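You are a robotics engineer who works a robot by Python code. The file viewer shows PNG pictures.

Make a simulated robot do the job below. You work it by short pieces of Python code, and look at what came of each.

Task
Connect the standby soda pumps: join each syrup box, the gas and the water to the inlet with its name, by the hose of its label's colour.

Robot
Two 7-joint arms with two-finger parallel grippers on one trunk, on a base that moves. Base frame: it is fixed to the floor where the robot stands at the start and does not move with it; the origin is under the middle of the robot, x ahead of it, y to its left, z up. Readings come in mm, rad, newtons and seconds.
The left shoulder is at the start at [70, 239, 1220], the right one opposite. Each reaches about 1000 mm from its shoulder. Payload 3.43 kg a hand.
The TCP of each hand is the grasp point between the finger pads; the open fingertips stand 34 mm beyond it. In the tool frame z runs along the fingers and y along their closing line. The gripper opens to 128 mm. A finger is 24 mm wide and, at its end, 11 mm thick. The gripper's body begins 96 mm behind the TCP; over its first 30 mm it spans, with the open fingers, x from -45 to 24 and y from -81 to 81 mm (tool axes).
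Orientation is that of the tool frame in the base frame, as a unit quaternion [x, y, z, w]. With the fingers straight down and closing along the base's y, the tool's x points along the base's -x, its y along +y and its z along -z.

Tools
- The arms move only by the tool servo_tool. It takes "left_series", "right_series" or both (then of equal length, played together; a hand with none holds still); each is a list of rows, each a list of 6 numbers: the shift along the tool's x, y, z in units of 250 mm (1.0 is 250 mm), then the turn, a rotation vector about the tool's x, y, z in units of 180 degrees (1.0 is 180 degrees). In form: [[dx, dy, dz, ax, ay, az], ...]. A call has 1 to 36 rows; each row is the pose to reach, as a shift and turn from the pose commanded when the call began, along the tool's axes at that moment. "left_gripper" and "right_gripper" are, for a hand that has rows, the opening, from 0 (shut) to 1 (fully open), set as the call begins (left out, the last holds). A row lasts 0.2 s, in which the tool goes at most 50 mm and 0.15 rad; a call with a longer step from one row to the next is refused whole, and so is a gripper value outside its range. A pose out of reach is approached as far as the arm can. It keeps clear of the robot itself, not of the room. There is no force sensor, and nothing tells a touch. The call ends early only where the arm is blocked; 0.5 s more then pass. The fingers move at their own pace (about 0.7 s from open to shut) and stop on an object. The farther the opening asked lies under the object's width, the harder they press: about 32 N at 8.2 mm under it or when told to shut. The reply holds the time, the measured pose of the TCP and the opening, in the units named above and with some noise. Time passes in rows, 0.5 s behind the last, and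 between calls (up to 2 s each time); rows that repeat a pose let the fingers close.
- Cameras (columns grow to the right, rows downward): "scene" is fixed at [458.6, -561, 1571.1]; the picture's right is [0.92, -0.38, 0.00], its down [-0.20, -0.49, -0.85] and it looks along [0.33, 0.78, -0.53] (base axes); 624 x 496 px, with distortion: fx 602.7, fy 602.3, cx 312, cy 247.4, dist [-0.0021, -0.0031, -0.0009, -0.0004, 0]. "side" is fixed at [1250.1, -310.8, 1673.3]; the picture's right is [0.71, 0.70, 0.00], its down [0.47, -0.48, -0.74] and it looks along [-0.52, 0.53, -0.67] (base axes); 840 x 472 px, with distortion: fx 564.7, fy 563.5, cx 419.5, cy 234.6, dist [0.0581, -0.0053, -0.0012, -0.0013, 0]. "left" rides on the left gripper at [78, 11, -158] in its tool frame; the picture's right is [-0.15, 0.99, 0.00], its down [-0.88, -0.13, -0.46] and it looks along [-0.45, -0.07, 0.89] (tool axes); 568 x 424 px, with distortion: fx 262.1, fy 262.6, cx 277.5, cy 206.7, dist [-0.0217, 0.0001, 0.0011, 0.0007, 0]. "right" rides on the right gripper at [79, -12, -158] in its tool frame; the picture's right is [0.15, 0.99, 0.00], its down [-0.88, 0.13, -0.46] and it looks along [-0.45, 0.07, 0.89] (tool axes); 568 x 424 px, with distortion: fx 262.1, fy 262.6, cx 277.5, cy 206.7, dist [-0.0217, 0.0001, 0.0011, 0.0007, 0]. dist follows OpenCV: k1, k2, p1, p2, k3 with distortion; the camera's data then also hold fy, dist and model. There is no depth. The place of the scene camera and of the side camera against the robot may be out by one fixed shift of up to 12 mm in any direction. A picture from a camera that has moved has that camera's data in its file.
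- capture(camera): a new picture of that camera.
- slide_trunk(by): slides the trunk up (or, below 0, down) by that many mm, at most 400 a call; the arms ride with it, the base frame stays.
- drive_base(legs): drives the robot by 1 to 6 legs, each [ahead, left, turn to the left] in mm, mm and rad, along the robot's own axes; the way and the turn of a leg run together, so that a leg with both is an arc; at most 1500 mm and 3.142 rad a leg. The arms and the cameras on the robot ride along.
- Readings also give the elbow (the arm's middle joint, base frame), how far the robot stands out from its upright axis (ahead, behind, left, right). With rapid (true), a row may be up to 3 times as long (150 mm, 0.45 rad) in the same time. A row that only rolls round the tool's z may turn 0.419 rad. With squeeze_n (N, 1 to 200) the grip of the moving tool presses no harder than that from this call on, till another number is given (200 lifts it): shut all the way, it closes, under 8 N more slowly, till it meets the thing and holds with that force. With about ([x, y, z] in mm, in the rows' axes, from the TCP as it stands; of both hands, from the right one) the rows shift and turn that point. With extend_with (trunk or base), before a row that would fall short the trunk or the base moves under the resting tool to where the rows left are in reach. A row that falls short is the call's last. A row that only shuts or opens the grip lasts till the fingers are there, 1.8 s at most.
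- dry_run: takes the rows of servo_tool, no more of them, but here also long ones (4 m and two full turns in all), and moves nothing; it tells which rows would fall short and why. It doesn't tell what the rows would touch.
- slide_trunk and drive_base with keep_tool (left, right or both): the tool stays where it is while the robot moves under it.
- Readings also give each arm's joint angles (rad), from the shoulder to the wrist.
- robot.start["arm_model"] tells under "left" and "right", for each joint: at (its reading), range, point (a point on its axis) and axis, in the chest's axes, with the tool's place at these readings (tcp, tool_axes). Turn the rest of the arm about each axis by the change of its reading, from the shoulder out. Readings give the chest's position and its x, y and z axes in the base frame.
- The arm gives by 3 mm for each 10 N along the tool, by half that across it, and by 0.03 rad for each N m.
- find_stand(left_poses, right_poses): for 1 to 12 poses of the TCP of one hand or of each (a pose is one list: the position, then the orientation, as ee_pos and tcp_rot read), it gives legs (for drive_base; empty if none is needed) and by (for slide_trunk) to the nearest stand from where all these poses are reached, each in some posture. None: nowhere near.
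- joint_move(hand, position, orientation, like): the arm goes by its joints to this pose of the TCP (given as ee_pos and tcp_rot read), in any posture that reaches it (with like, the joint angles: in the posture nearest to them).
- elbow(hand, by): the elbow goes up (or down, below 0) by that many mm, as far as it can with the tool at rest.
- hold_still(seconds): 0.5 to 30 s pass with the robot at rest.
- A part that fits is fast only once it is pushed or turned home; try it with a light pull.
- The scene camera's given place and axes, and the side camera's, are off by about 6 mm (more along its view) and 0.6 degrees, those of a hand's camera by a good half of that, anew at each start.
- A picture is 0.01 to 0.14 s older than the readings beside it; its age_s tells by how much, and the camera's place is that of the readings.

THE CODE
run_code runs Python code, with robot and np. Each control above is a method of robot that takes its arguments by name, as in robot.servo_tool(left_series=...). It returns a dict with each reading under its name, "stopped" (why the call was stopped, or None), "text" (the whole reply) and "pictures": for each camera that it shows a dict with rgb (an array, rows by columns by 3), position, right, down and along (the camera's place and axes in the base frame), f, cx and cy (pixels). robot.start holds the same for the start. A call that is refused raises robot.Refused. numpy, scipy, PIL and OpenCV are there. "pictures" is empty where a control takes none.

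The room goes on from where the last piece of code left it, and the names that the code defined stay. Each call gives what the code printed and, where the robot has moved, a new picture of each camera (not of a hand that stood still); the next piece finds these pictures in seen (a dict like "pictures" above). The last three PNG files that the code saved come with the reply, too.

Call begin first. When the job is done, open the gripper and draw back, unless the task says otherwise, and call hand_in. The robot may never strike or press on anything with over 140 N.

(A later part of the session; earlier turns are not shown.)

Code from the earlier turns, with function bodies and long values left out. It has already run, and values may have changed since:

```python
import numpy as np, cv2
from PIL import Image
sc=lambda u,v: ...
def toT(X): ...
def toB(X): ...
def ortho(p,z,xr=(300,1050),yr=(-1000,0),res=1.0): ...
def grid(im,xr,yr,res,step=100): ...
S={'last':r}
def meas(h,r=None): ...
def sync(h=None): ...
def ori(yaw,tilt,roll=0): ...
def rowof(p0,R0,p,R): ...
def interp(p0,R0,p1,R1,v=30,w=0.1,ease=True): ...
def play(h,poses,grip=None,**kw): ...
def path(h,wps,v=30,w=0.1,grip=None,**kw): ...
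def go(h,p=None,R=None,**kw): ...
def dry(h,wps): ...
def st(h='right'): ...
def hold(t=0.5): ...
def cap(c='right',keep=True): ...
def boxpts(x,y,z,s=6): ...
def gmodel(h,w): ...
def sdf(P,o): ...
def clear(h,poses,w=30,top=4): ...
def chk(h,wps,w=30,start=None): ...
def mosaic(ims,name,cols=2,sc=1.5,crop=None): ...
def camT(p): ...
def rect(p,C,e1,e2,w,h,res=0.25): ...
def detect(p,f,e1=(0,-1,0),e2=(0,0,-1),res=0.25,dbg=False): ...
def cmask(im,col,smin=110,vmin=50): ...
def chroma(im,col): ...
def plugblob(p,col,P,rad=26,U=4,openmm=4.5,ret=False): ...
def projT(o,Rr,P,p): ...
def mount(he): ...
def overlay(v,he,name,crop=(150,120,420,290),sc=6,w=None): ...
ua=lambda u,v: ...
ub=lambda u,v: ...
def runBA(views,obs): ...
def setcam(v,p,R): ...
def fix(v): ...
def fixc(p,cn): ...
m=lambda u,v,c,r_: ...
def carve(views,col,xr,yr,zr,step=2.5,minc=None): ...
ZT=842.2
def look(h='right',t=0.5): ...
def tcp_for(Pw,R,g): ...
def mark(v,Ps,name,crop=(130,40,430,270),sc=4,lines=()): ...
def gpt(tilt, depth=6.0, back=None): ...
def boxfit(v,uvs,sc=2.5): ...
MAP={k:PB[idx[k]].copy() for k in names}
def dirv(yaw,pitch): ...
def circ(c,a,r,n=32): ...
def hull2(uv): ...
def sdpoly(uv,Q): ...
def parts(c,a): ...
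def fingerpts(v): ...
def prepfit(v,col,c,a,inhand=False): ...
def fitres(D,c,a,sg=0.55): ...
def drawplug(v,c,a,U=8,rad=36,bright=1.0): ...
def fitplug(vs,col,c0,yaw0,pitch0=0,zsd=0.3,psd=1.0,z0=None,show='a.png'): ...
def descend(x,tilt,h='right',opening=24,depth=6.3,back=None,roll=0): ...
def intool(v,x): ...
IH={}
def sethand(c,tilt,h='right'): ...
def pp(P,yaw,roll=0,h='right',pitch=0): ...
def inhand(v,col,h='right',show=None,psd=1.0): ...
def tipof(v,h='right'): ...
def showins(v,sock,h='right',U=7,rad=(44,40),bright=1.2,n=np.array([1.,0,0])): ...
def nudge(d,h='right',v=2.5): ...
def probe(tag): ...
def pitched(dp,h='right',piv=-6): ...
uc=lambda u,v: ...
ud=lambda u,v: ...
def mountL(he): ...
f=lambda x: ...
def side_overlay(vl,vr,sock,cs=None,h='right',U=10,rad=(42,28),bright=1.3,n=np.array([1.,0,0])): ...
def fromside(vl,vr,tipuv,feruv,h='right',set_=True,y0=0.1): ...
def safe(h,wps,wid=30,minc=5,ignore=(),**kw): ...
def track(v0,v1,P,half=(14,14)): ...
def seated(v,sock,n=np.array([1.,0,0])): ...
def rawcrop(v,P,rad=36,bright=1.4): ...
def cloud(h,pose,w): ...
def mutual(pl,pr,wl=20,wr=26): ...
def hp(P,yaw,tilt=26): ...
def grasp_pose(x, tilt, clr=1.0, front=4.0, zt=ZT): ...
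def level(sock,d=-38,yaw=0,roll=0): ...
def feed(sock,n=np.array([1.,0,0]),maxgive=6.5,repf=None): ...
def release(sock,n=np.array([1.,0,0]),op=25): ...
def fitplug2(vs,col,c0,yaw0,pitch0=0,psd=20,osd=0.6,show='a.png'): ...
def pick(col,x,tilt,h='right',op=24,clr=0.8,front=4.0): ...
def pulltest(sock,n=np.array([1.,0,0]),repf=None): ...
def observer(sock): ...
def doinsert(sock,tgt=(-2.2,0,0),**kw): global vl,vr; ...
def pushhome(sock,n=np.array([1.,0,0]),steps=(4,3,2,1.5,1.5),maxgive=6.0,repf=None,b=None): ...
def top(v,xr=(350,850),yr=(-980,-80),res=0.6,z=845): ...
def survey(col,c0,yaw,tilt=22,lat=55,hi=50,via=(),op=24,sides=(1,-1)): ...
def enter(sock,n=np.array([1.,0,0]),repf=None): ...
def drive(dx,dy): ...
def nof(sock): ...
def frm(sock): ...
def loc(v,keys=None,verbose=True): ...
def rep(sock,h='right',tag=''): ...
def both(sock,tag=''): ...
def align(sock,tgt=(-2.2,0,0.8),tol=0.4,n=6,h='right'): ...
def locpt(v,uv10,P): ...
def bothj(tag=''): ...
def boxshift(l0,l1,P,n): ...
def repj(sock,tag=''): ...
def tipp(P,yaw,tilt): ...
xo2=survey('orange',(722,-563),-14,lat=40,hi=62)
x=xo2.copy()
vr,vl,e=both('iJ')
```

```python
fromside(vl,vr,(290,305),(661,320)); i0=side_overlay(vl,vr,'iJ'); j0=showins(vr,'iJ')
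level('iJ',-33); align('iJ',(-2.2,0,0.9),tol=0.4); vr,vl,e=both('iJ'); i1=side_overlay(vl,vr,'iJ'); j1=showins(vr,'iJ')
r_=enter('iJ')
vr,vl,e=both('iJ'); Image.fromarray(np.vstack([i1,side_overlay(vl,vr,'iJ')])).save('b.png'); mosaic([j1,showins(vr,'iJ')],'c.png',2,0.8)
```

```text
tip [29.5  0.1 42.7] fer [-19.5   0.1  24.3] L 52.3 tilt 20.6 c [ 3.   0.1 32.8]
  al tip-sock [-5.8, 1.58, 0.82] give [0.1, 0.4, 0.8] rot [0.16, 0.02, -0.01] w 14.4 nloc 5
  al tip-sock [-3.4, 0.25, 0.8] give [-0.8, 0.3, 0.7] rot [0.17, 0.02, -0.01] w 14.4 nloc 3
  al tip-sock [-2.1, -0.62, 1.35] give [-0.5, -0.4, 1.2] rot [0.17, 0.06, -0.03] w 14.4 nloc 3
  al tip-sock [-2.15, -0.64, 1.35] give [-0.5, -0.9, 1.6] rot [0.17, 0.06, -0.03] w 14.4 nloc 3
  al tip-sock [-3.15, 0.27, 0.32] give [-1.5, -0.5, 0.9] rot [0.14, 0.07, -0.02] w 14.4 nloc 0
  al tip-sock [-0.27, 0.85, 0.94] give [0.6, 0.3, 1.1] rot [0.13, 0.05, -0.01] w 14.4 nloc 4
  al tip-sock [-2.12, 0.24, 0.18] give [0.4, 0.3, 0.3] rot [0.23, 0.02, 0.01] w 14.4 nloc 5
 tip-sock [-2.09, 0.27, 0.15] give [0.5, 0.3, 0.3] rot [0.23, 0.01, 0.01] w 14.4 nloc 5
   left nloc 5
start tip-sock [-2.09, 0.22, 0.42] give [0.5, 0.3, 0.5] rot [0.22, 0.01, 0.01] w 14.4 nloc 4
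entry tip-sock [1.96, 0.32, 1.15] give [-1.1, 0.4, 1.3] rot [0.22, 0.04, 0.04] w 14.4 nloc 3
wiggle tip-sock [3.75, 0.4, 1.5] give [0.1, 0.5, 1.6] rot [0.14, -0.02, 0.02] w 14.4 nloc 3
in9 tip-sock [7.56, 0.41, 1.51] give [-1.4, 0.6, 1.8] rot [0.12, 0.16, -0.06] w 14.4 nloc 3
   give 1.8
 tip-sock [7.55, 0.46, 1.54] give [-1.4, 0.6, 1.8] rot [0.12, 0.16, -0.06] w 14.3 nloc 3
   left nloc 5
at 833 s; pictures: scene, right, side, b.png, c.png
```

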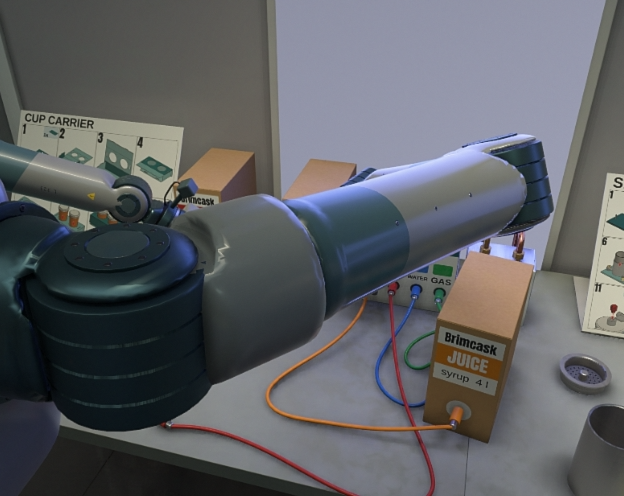

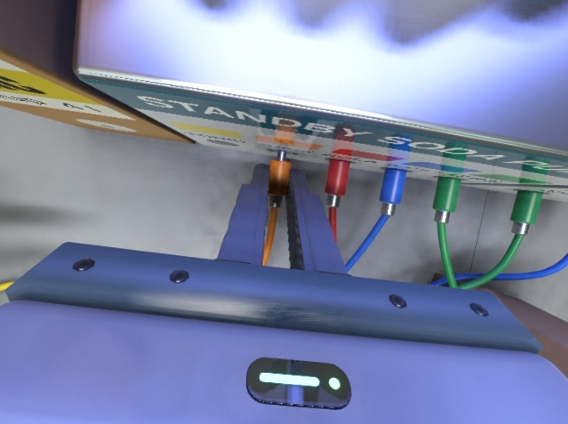

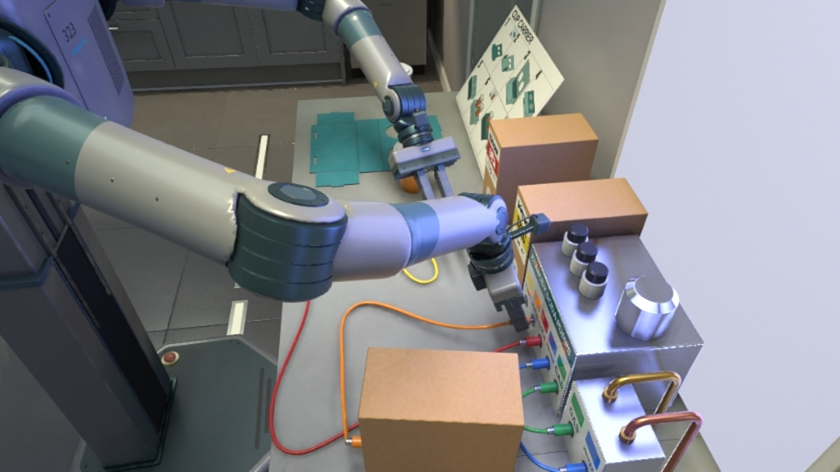

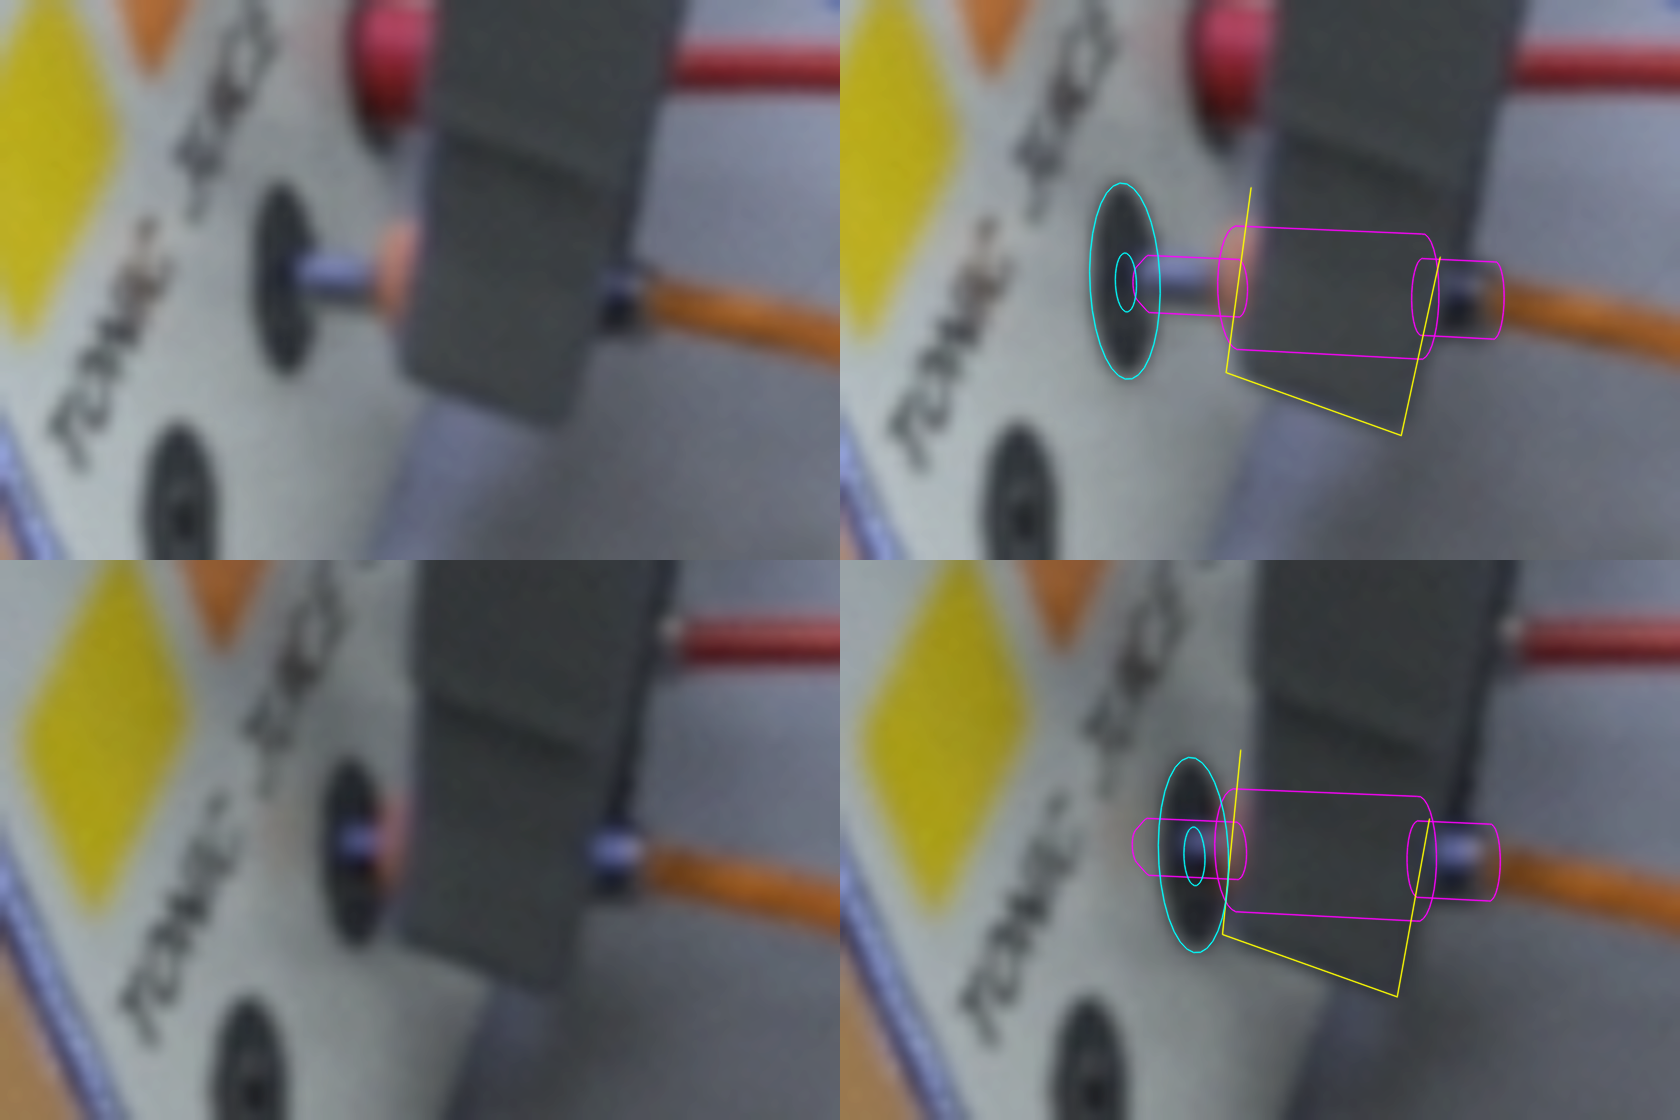

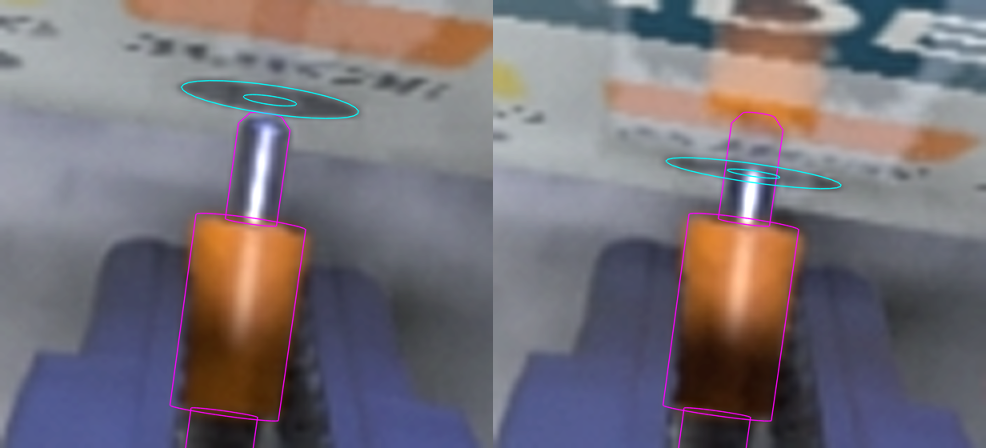

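```python
nudge([0,0.3,1.0],v=2)
v=pushhome('iJ',steps=(5,3,2,1.5,1.5),b=0.2,maxgive=5.8)
vl=loc(fix(cap('left')),verbose=False)
Image.fromarray(side_overlay(vl,v,'iJ')).save('a.png'); Image.fromarray(showins(v,'iJ')).save('b.png')
```

```text
start tip-sock [7.56, 0.47, 1.72] give [-1.3, 0.4, 1.1] rot [0.11, 0.3, -0.18] w 14.3 nloc 1
push tip-sock [8.66, -0.05, 1.98] give [-5.0, -0.2, 1.7] rot [0.12, 0.77, -0.06] w 14.3 nloc 0
   give 5.2
push tip-sock [12.5, 0.82, 1.36] give [-4.2, 0.6, 1.0] rot [0.18, 0.69, -0.06] w 14.3 nloc 0
   give 4.4
push tip-sock [13.32, -0.04, 1.73] give [-5.3, -0.1, 1.4] rot [0.12, 0.78, -0.14] w 14.3 nloc 0
   give 5.5
push tip-sock [14.07, 1.39, 1.93] give [-5.9, 1.3, 1.8] rot [0.1, 1.05, -0.19] w 14.3 nloc 0
   give 6.1
at 839 s; pictures: scene, right, side, a.png, b.png
```

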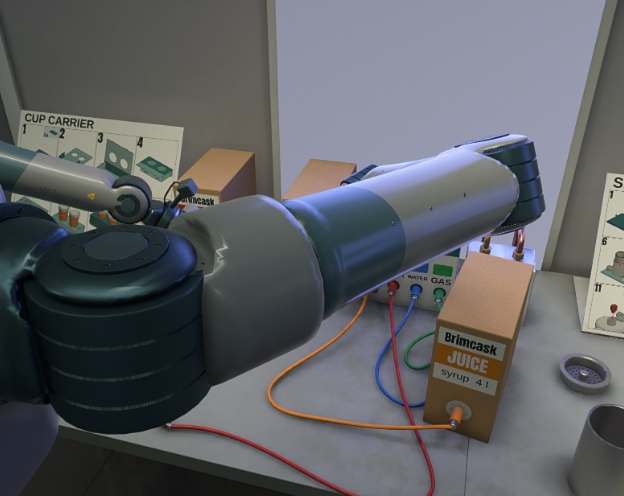

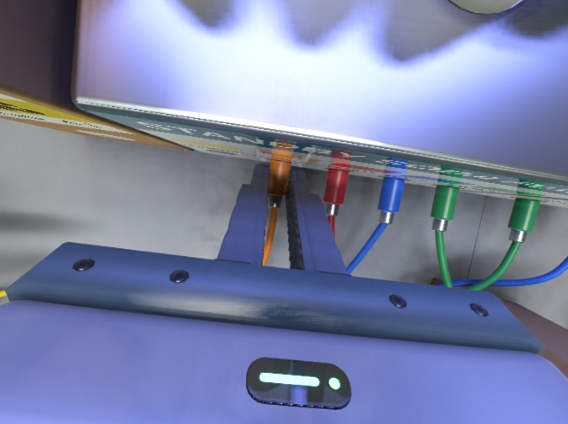

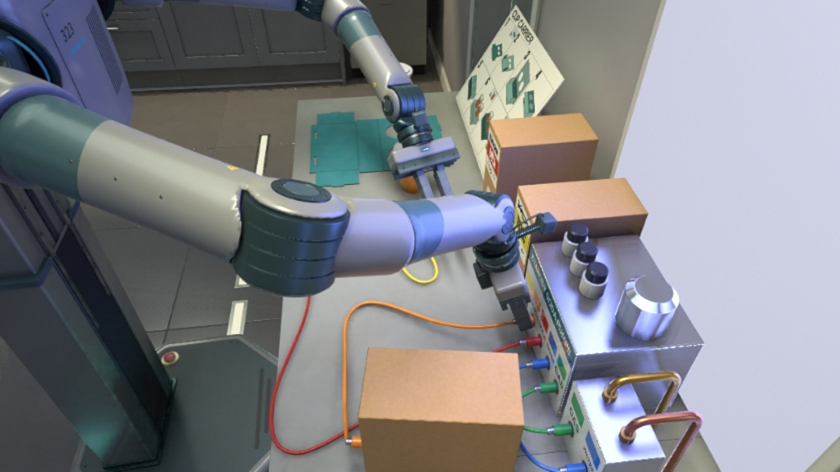

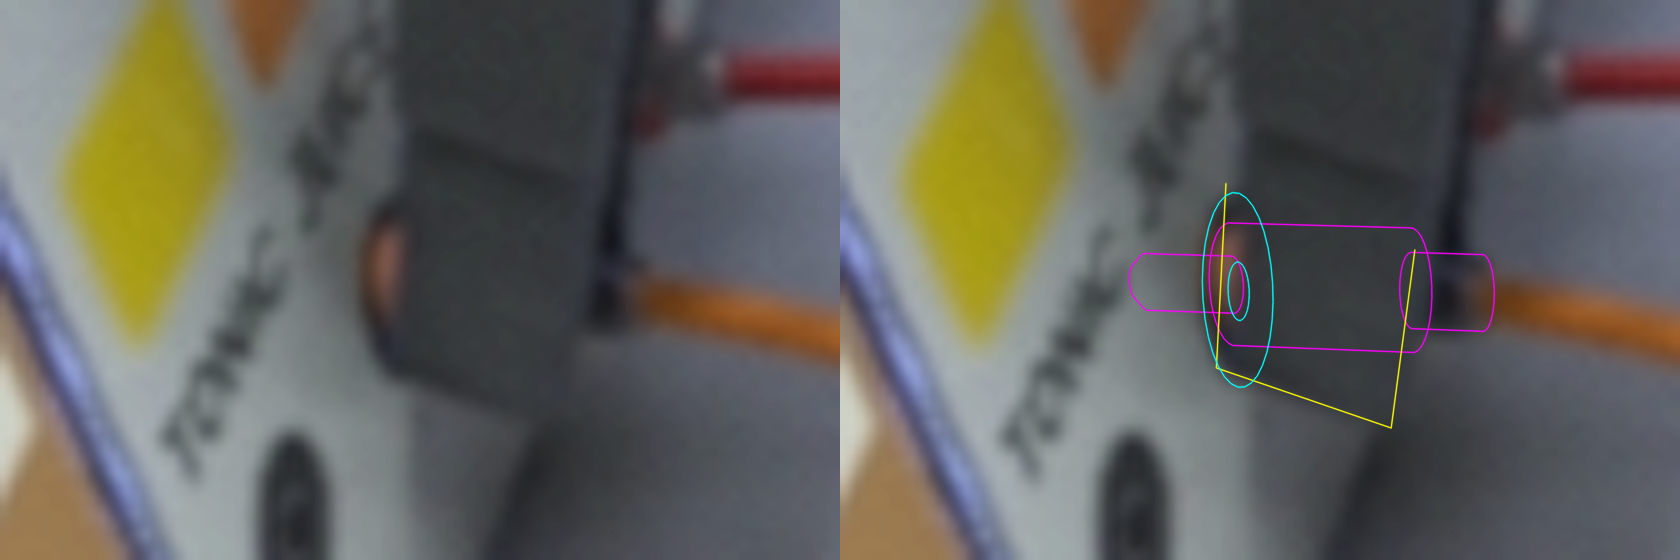

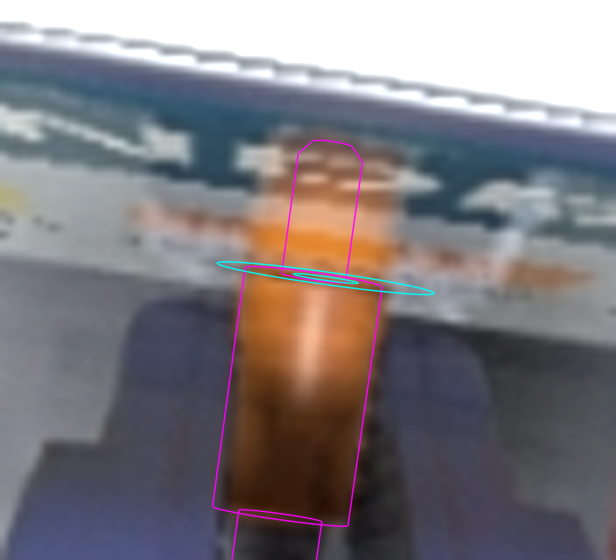

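```python
v,e,gv,b=S['home']; S['home']=(v,e,5.8,b)
pulltest('iJ')
vr,vl=release('iJ')
```

```text
relax tip-sock [14.58, 0.54, 1.54] give [0.2, 0.3, 0.8] rot [0.17, 0.25, -0.01] w 14.3 nloc 1
pull tip-sock [14.43, 0.5, 1.84] give [1.7, 0.3, 1.0] rot [0.2, 0.01, 0.01] w 14.3 nloc 1
pull give 1.5 plug moved (left cam): relax ([-0.49, 0.0, -0.24], 0.98) pull ([-0.11, 0.0, -0.35], 0.98)
reseat tip-sock [13.7, -0.19, 1.82] give [-4.7, -0.4, 1.5] rot [0.22, 0.7, -0.07] w 14.3 nloc 0
at 850 s; pictures: scene, right, side, a.png
```

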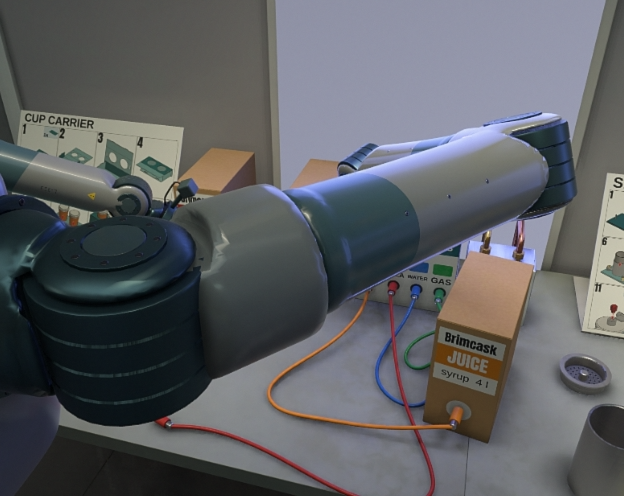

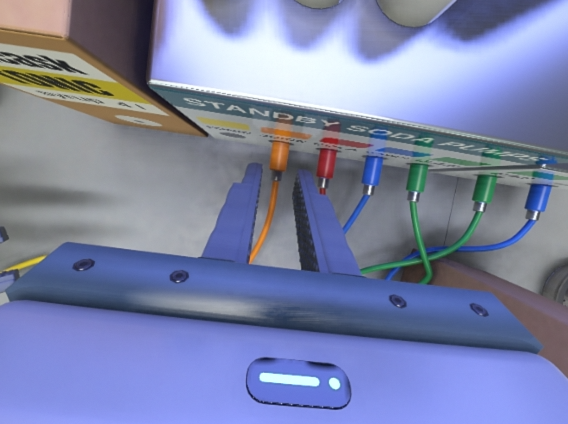

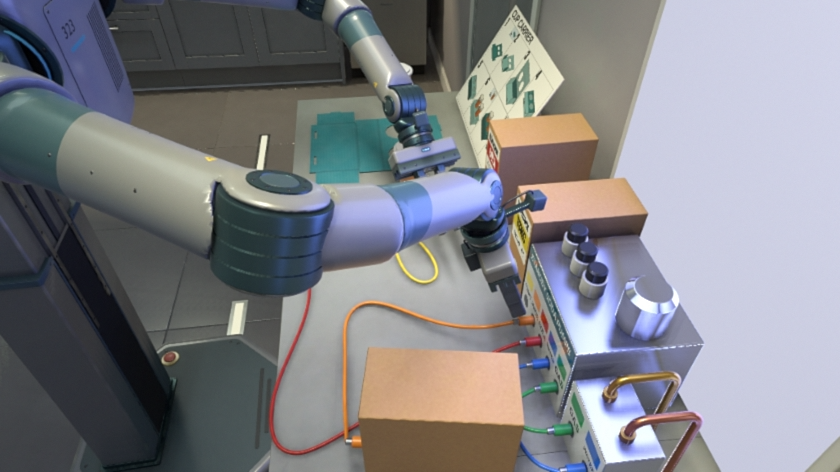

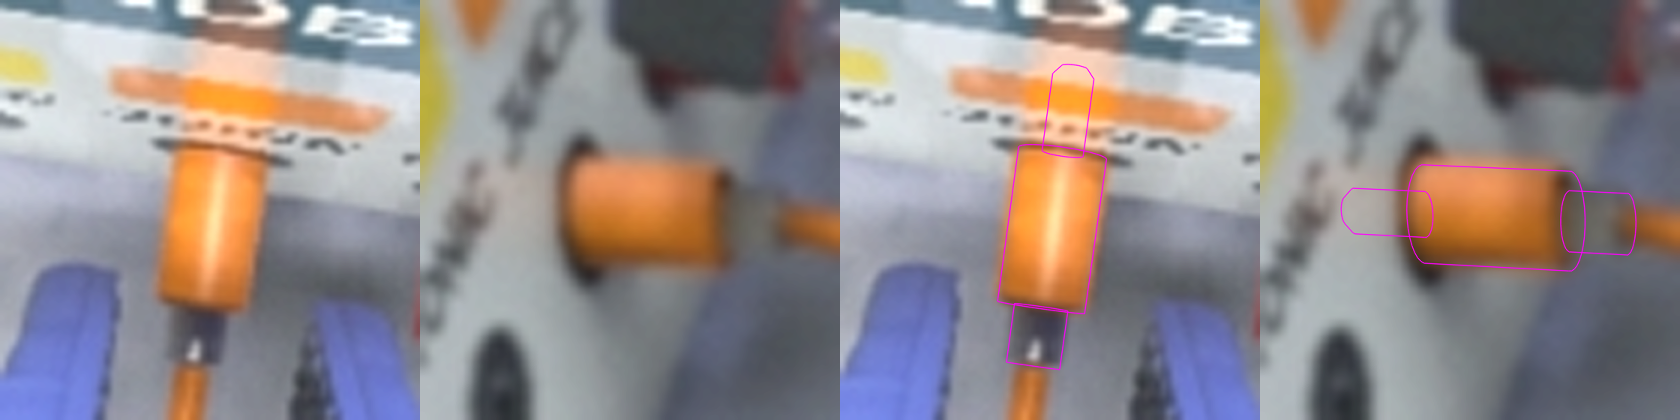

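```python
LP2=([520,160,1200],ori(-80,30))
safe('left',[([620,-163,1080],ori(-72,38)),LP2],22)
xy2=survey('yellow',(601,-206),90,via=[([700,-520,1020],ori(10,22)),([620,-330,1020],ori(65,22))],lat=45,hi=55,op=22); st('right')
```

```text
[('body-cola', 67.9), ('body-cup', 79.3), ('finger-cup', 87.9), ('wrist-cup', 92.2)]
[('finger-pump', 32.2), ('finger-table', 55.8), ('finger-tonic', 59.0), ('finger-cup', 69.5)]
[('finger-table', 55.8), ('finger-cup', 64.0), ('body-cola', 85.0), ('body-tonic', 113.0)]
[('finger-table', 35.8), ('finger-cup', 64.0), ('body-cola', 96.2), ('body-cup', 112.4)]
plug [ 600.1 -208.   854.1   92.7   -1.7] sd [0.4 0.4 1.5 0.5 2.6] rms 0.143
right pos [ 600.4 -219.7  913.7] err [-0.6  1.2 -0.3] rerr [-0.3, 0.06, 0.15] w 22.1 q [1.47, 0.302, -1.99, 1.618, -1.609, 0.756, -0.234] elb [ 513.4 -601.1 1283.1] t 869.2
at 869 s; pictures: scene, right, left, side, a.png
```

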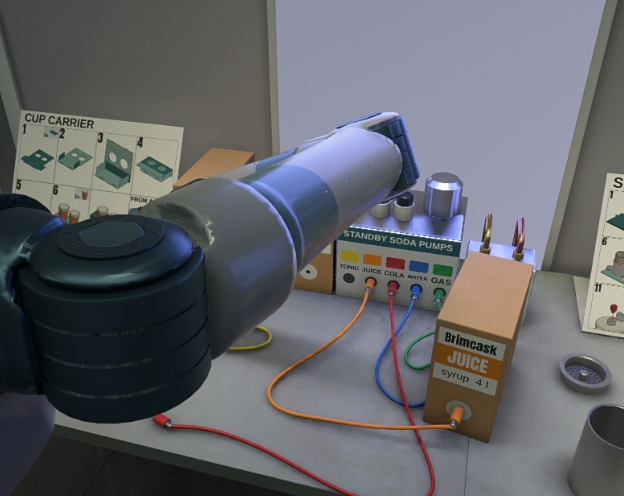

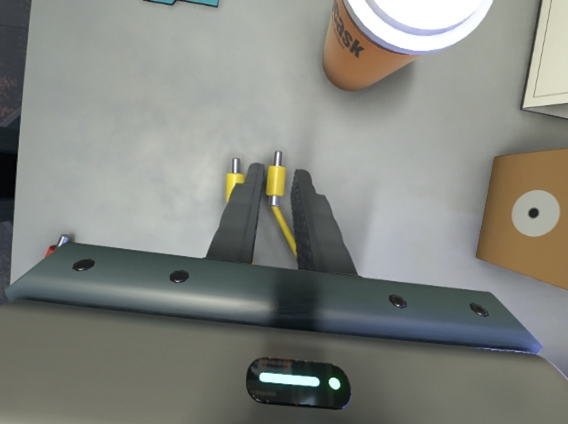

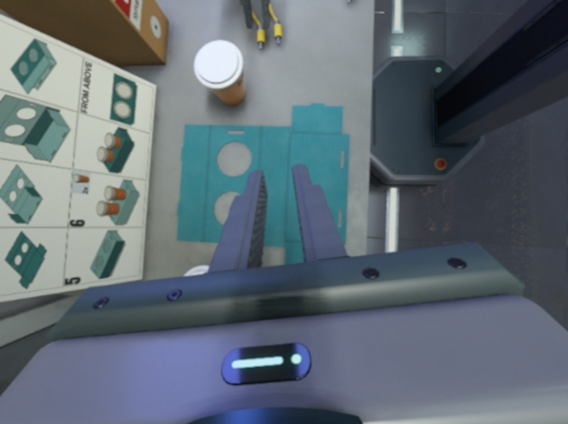

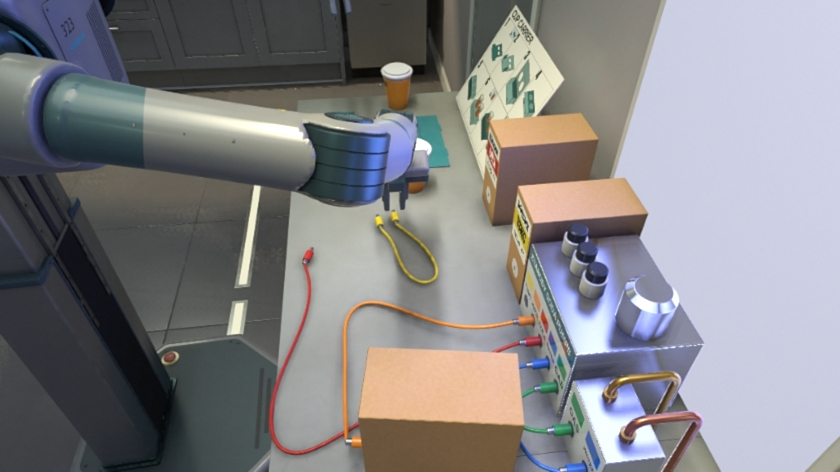

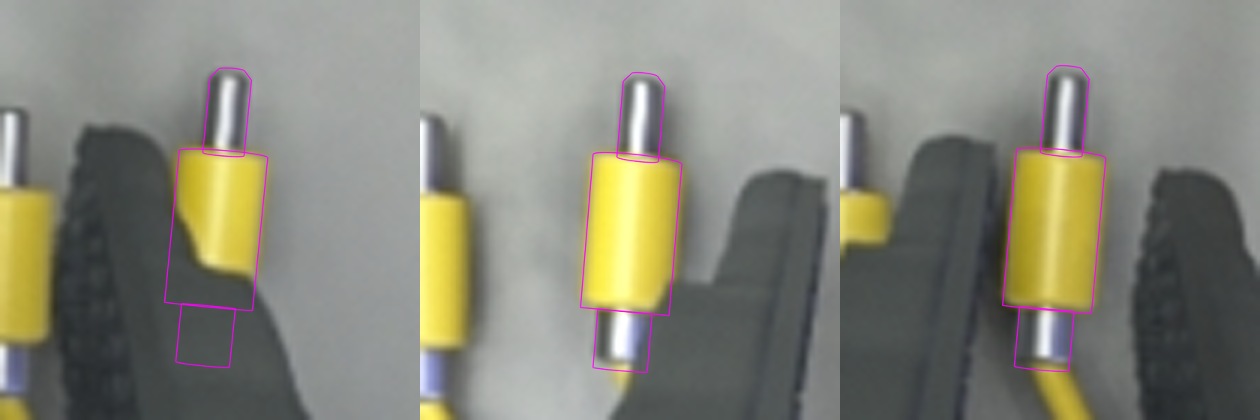

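```python
x=fitplug([S['vs'][2]],'yellow',[600,-208,ZT+7.3],92.7,pitch0=0,psd=0.5,zsd=0.2,z0=ZT+7.3,show=None); x[2]=ZT+7.3; x[4]=-0.5
x2=pick('yellow',x,21,clr=-2.0,front=4.8,op=22)
st('right'); print(IH)
```

```text
plug [ 600.2 -207.6  849.5   92.9   -0. ] rms 0.146
[('finger-table', 11.7), ('finger-cup', 64.9), ('body-cup', 100.1), ('cam-cup', 107.0)]
plug [ 600.1 -208.   849.6   92.2   -0.5] rms 0.158
plug [ 599.3 -208.8  849.6   92.    -0.5] rms 0.177
 before close [ 4.9 -0.6 31.6] want [ 4.6  0.  30.3]
plug [ 600.6 -207.   849.5   93.1   -0.5] rms 0.159
 closed [ 5.1 -0.1 31. ] w 14.6
right pos [ 601.4 -222.   877. ] err [-0.8  0.4  0.8] rerr [-0.08, 0.2, 0.12] w 14.6 q [1.41, 0.278, -2.002, 1.545, -1.606, 0.75, -0.321] elb [ 507.8 -592.4 1258.5] t 875.6
{'right': {'c': array([ 5.1,  0.1, 31.3]), 'a': array([0.9, 0. , 0.4]), 'tilt': 21}}
at 876 s; pictures: scene, right, side, a.png
```

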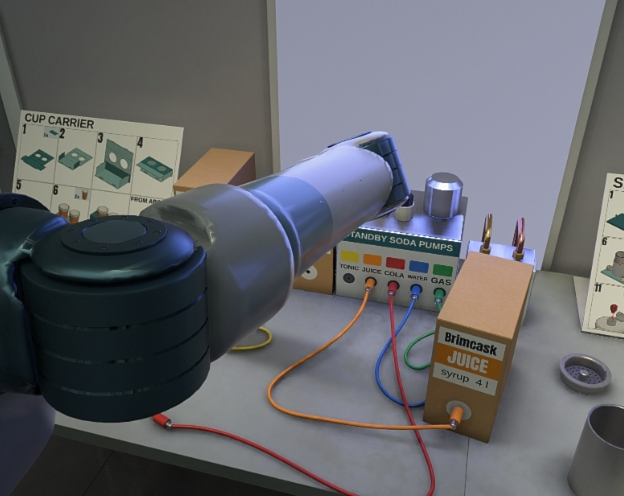

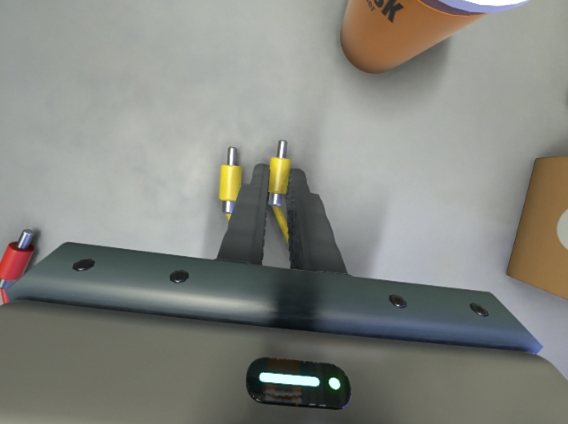

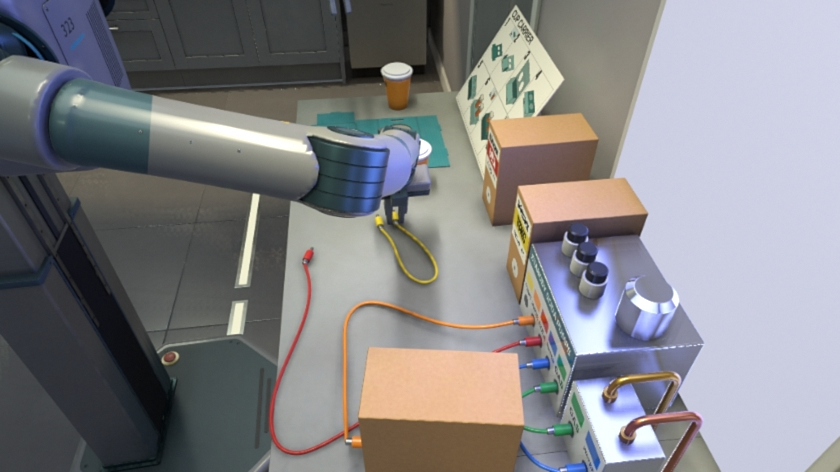

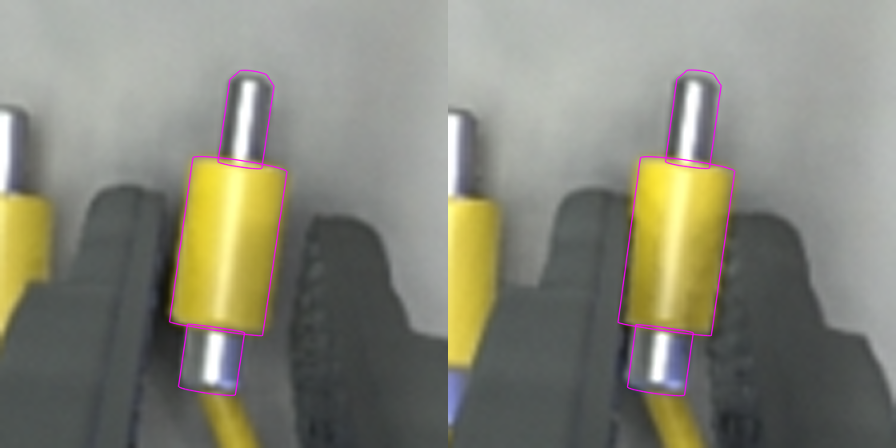

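```python
safe('right',[pp([602,-208,885],92),pp([680,-230,900],60),pp([750,-290,905],22)],15,ignore=('finger-table',),v=13,w=0.08)
sd1=fixc(cap('side'),'side'); sc1=cap('scene')
safe('right',[pp([762,-380,905],3),pp([762,-480,900],0)],15,v=13,w=0.07)
sd2=fixc(cap('side'),'side'); st('right')
mosaic([sd1['rgb'],sd2['rgb']],'a.png',2,2.5,(250,170,600,472))
```

```text
[('finger-table', 10.0), ('body-tonic', 59.6), ('finger-cola', 62.4), ('finger-cup', 66.0)]
[('finger-pump', 43.1), ('finger-tonic', 43.1), ('finger-table', 49.2), ('cam-tonic', 57.6)]
right pos [ 745.3 -479.6  928.6] err [-0.7  0.3  1.2] rerr [-0.13, 0.17, 0.15] w 14.6 q [1.534, 0.585, -2.037, 1.557, -1.991, 0.922, 1.227] elb [ 474.4 -712.3 1311.2] t 886.3
at 886 s; pictures: scene, right, side, a.png
```

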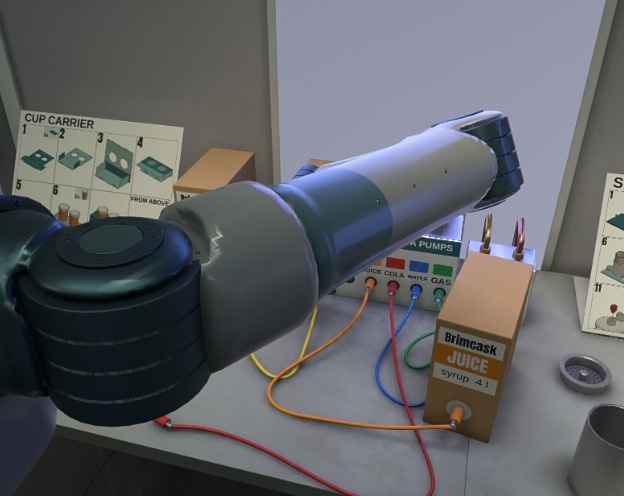

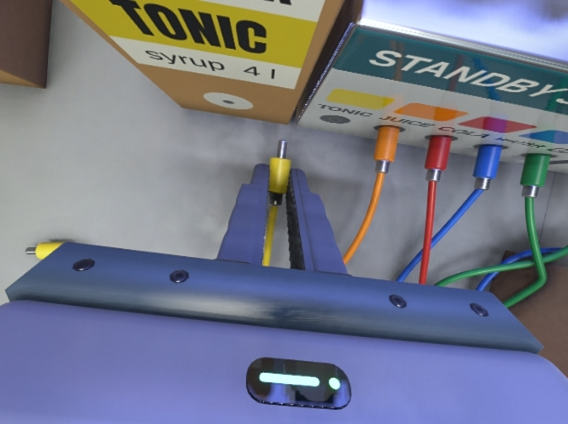

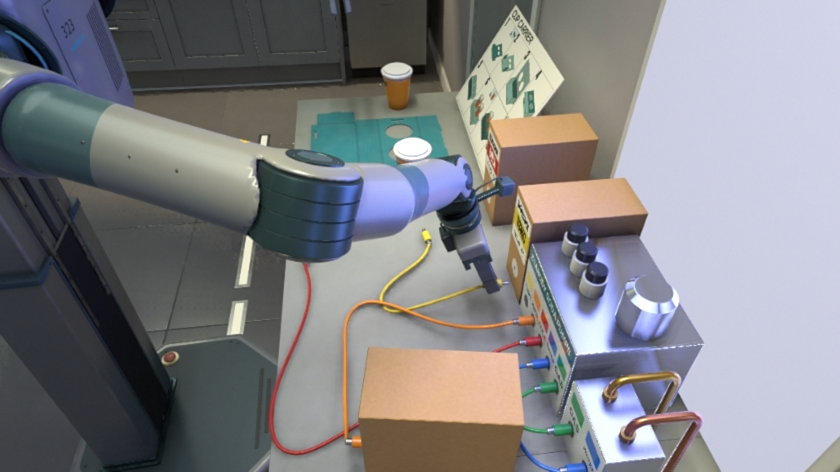

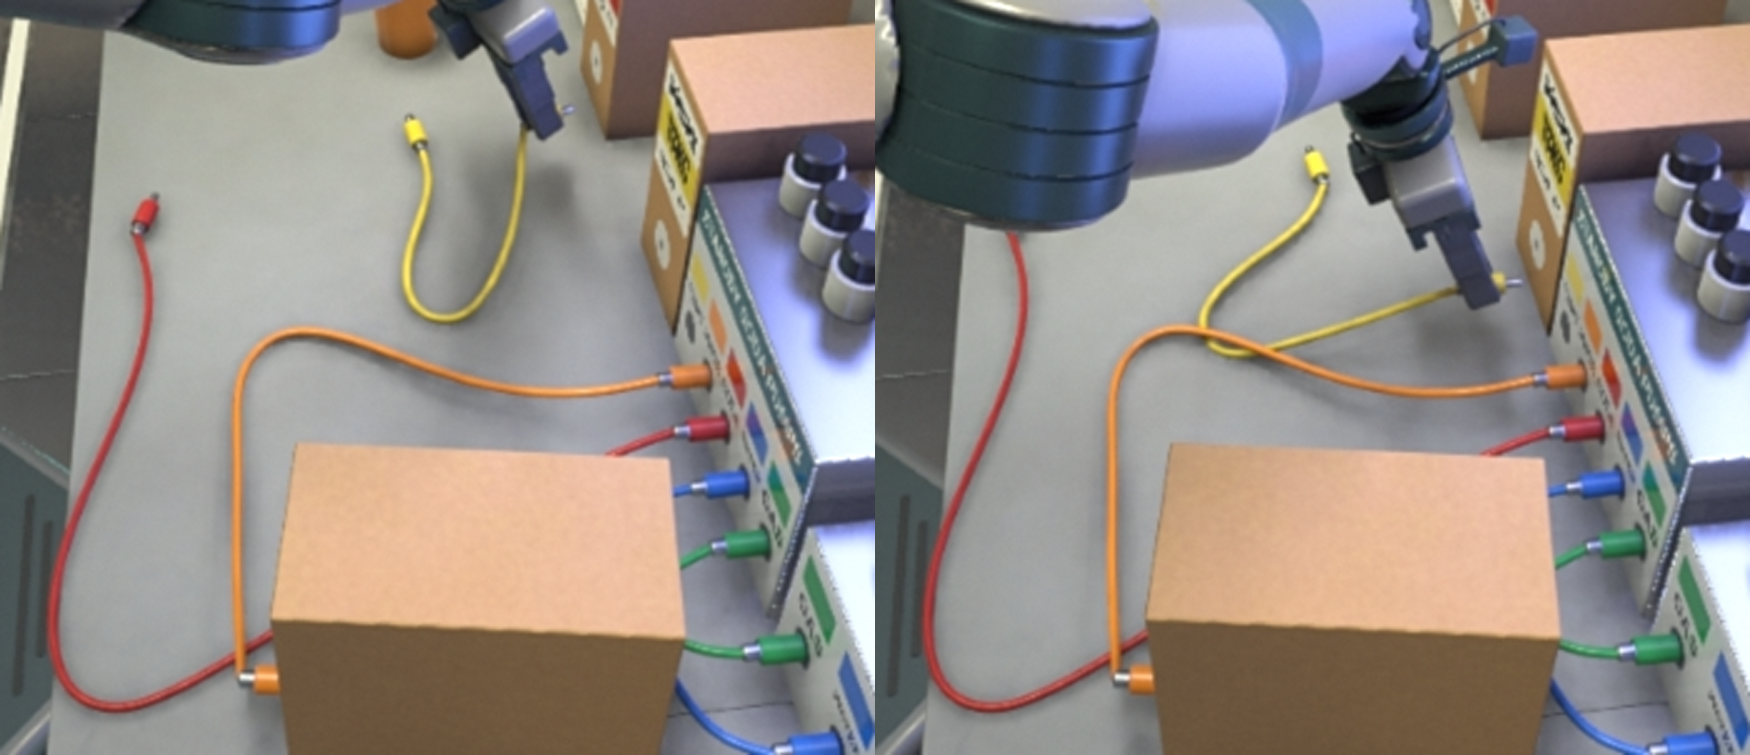

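```python
safe('right',[pp([765,-515,892],0),pp(MAP['iT']+[-39,0,2.5],0)],15,v=10,w=0.06)
print(chk('right',[pp(MAP['iT']+[-12,0,2],0)],15))
observer('iT')
vr,vl,e=both('iT')
Image.fromarray(side_overlay(vl,vr,'iT')).save('a.png'); Image.fromarray(showins(vr,'iT')).save('b.png')
```

```text
[('finger-pump', 30.9), ('finger-tonic', 34.5), ('finger-table', 39.1), ('cam-tonic', 43.8)]
[('finger-pump', 3.9), ('finger-tonic', 14.0), ('cam-pumptop', 32.5), ('cam-tonic', 34.0)]
[293.0, 101.7]
[('body-cup', 53.7), ('body-cola', 63.8), ('finger-cup', 65.6), ('wrist-cup', 72.0)]
left pos [ 690.1 -303.1  963.9] err [ 0.1  0.1 -1.1] rerr [0.11, -0.07, 0.1] w 21.9 q [1.344, 0.464, -1.841, 1.538, -1.414, 0.314, -0.438] elb [ 462.5  139.5 1242.6] t 895.4
 tip-sock [-11.77, -1.23, 2.99] give [-0.0, -1.4, 0.5] rot [-0.01, 0.05, 0.19] w 14.6 nloc 5
   left nloc 4
at 896 s; pictures: scene, right, left, side, a.png, b.png
```

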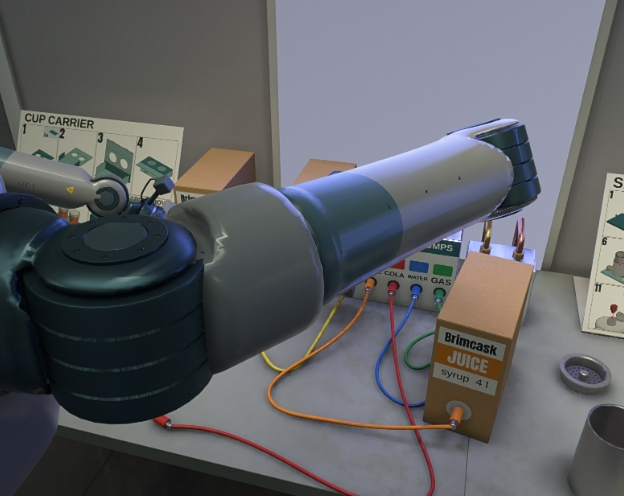

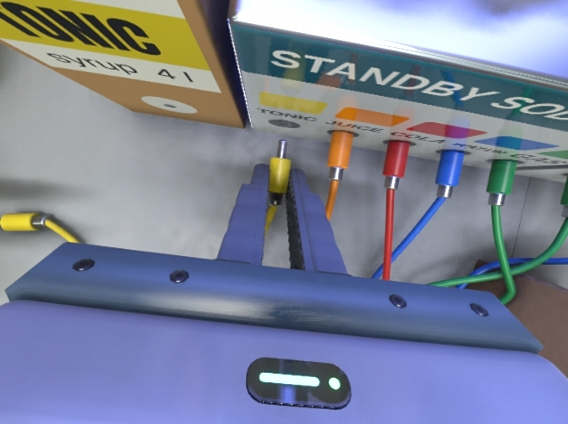

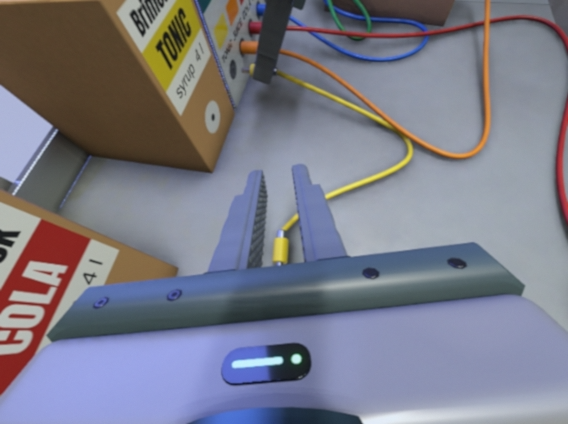

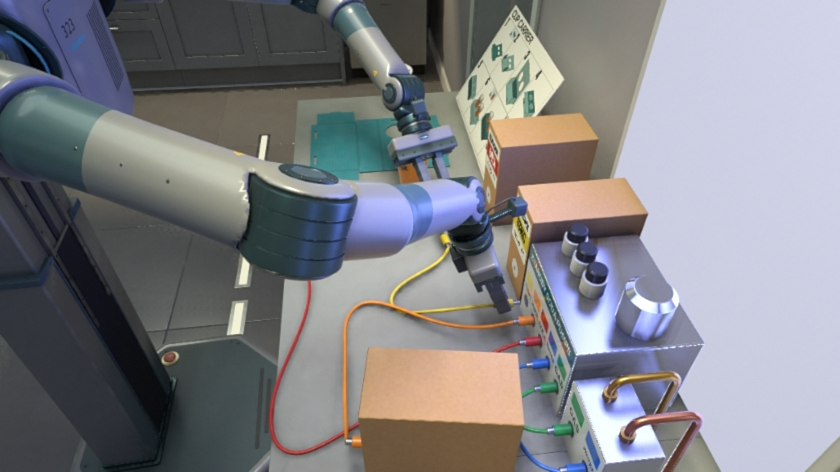

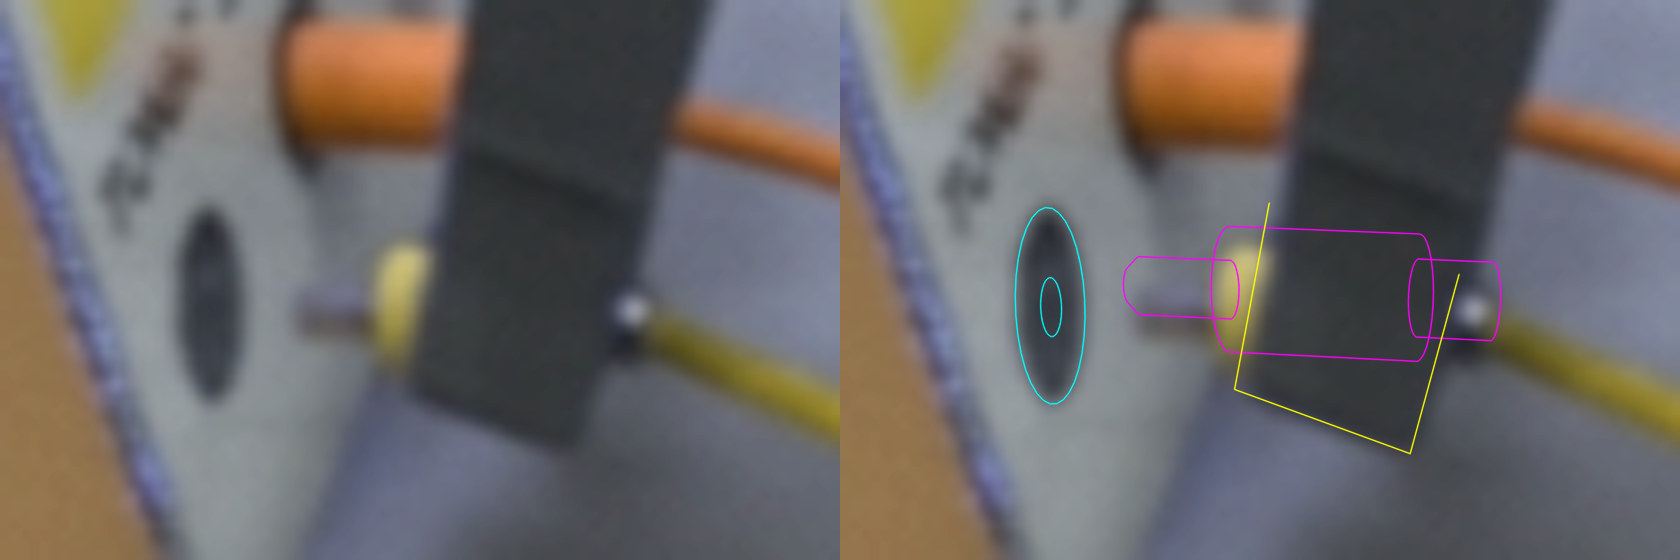

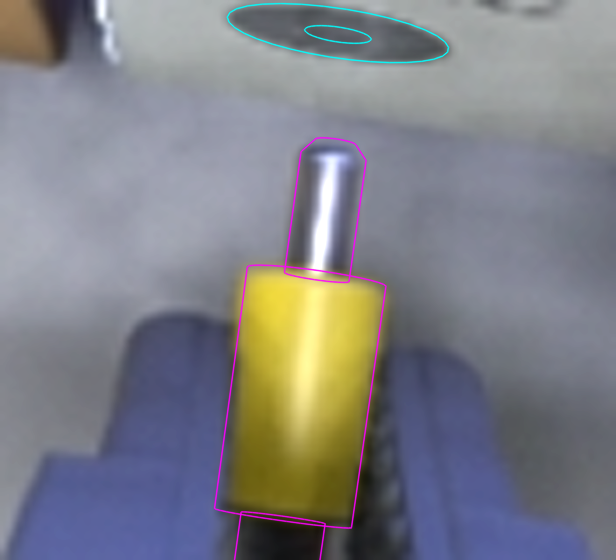

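```python
fromside(vl,vr,(292,308),(659,322),y0=0.0)
level('iT',-33); align('iT',(-2.2,0,1.2),tol=0.4); vr,vl,e=both('iT'); i1=side_overlay(vl,vr,'iT'); j1=showins(vr,'iT')
r_=enter('iT')
vr,vl,e=both('iT'); Image.fromarray(np.vstack([i1,side_overlay(vl,vr,'iT')])).save('b.png'); mosaic([j1,showins(vr,'iT')],'c.png',2,0.8)
```

```text
tip [29.8 -0.  44.5] fer [-18.1  -0.   25.6] L 51.4 tilt 21.5 c [ 3.8 -0.  34.3]
  al tip-sock [-5.52, 1.61, 0.2] give [0.3, 0.1, 0.9] rot [0.09, 0.22, 0.14] w 14.6 nloc 4
  al tip-sock [-2.84, 0.85, 0.49] give [-0.1, 0.5, 0.4] rot [0.06, 0.18, 0.16] w 14.6 nloc 2
  al tip-sock [-2.42, -0.77, 1.25] give [-0.2, -0.5, 0.6] rot [0.11, 0.16, 0.14] w 14.6 nloc 3
  al tip-sock [-2.28, -0.41, 1.43] give [-0.3, -0.7, 0.9] rot [0.13, 0.21, 0.18] w 14.6 nloc 2
  al tip-sock [-1.71, 1.1, 1.58] give [0.2, 0.5, 1.2] rot [0.11, 0.24, 0.17] w 14.6 nloc 3
  al tip-sock [-3.22, -0.09, 1.78] give [-0.8, 0.1, 1.7] rot [0.15, 0.2, 0.17] w 14.6 nloc 4
  al tip-sock [-2.06, 0.75, 0.63] give [-0.6, 0.9, 1.0] rot [0.16, 0.25, 0.15] w 14.6 nloc 2
 tip-sock [-2.09, 0.66, 0.76] give [-0.6, 0.8, 1.1] rot [0.16, 0.25, 0.14] w 14.6 nloc 2
   left nloc 3
start tip-sock [-2.08, 0.62, 0.81] give [-0.6, 0.8, 1.2] rot [0.16, 0.25, 0.14] w 14.6 nloc 2
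entry tip-sock [3.19, -0.36, 1.38] give [-0.9, -0.1, 1.8] rot [0.13, 0.29, 0.09] w 14.6 nloc 1
in9 tip-sock [8.37, -0.08, 0.93] give [-1.6, 0.1, 1.5] rot [0.12, 0.51, 0.16] w 14.5 nloc 1
   give 1.0
 tip-sock [8.4, -0.12, 0.93] give [-1.6, 0.0, 1.5] rot [0.12, 0.51, 0.16] w 14.5 nloc 1
   left nloc 3
at 909 s; pictures: scene, right, side, b.png, c.png
```

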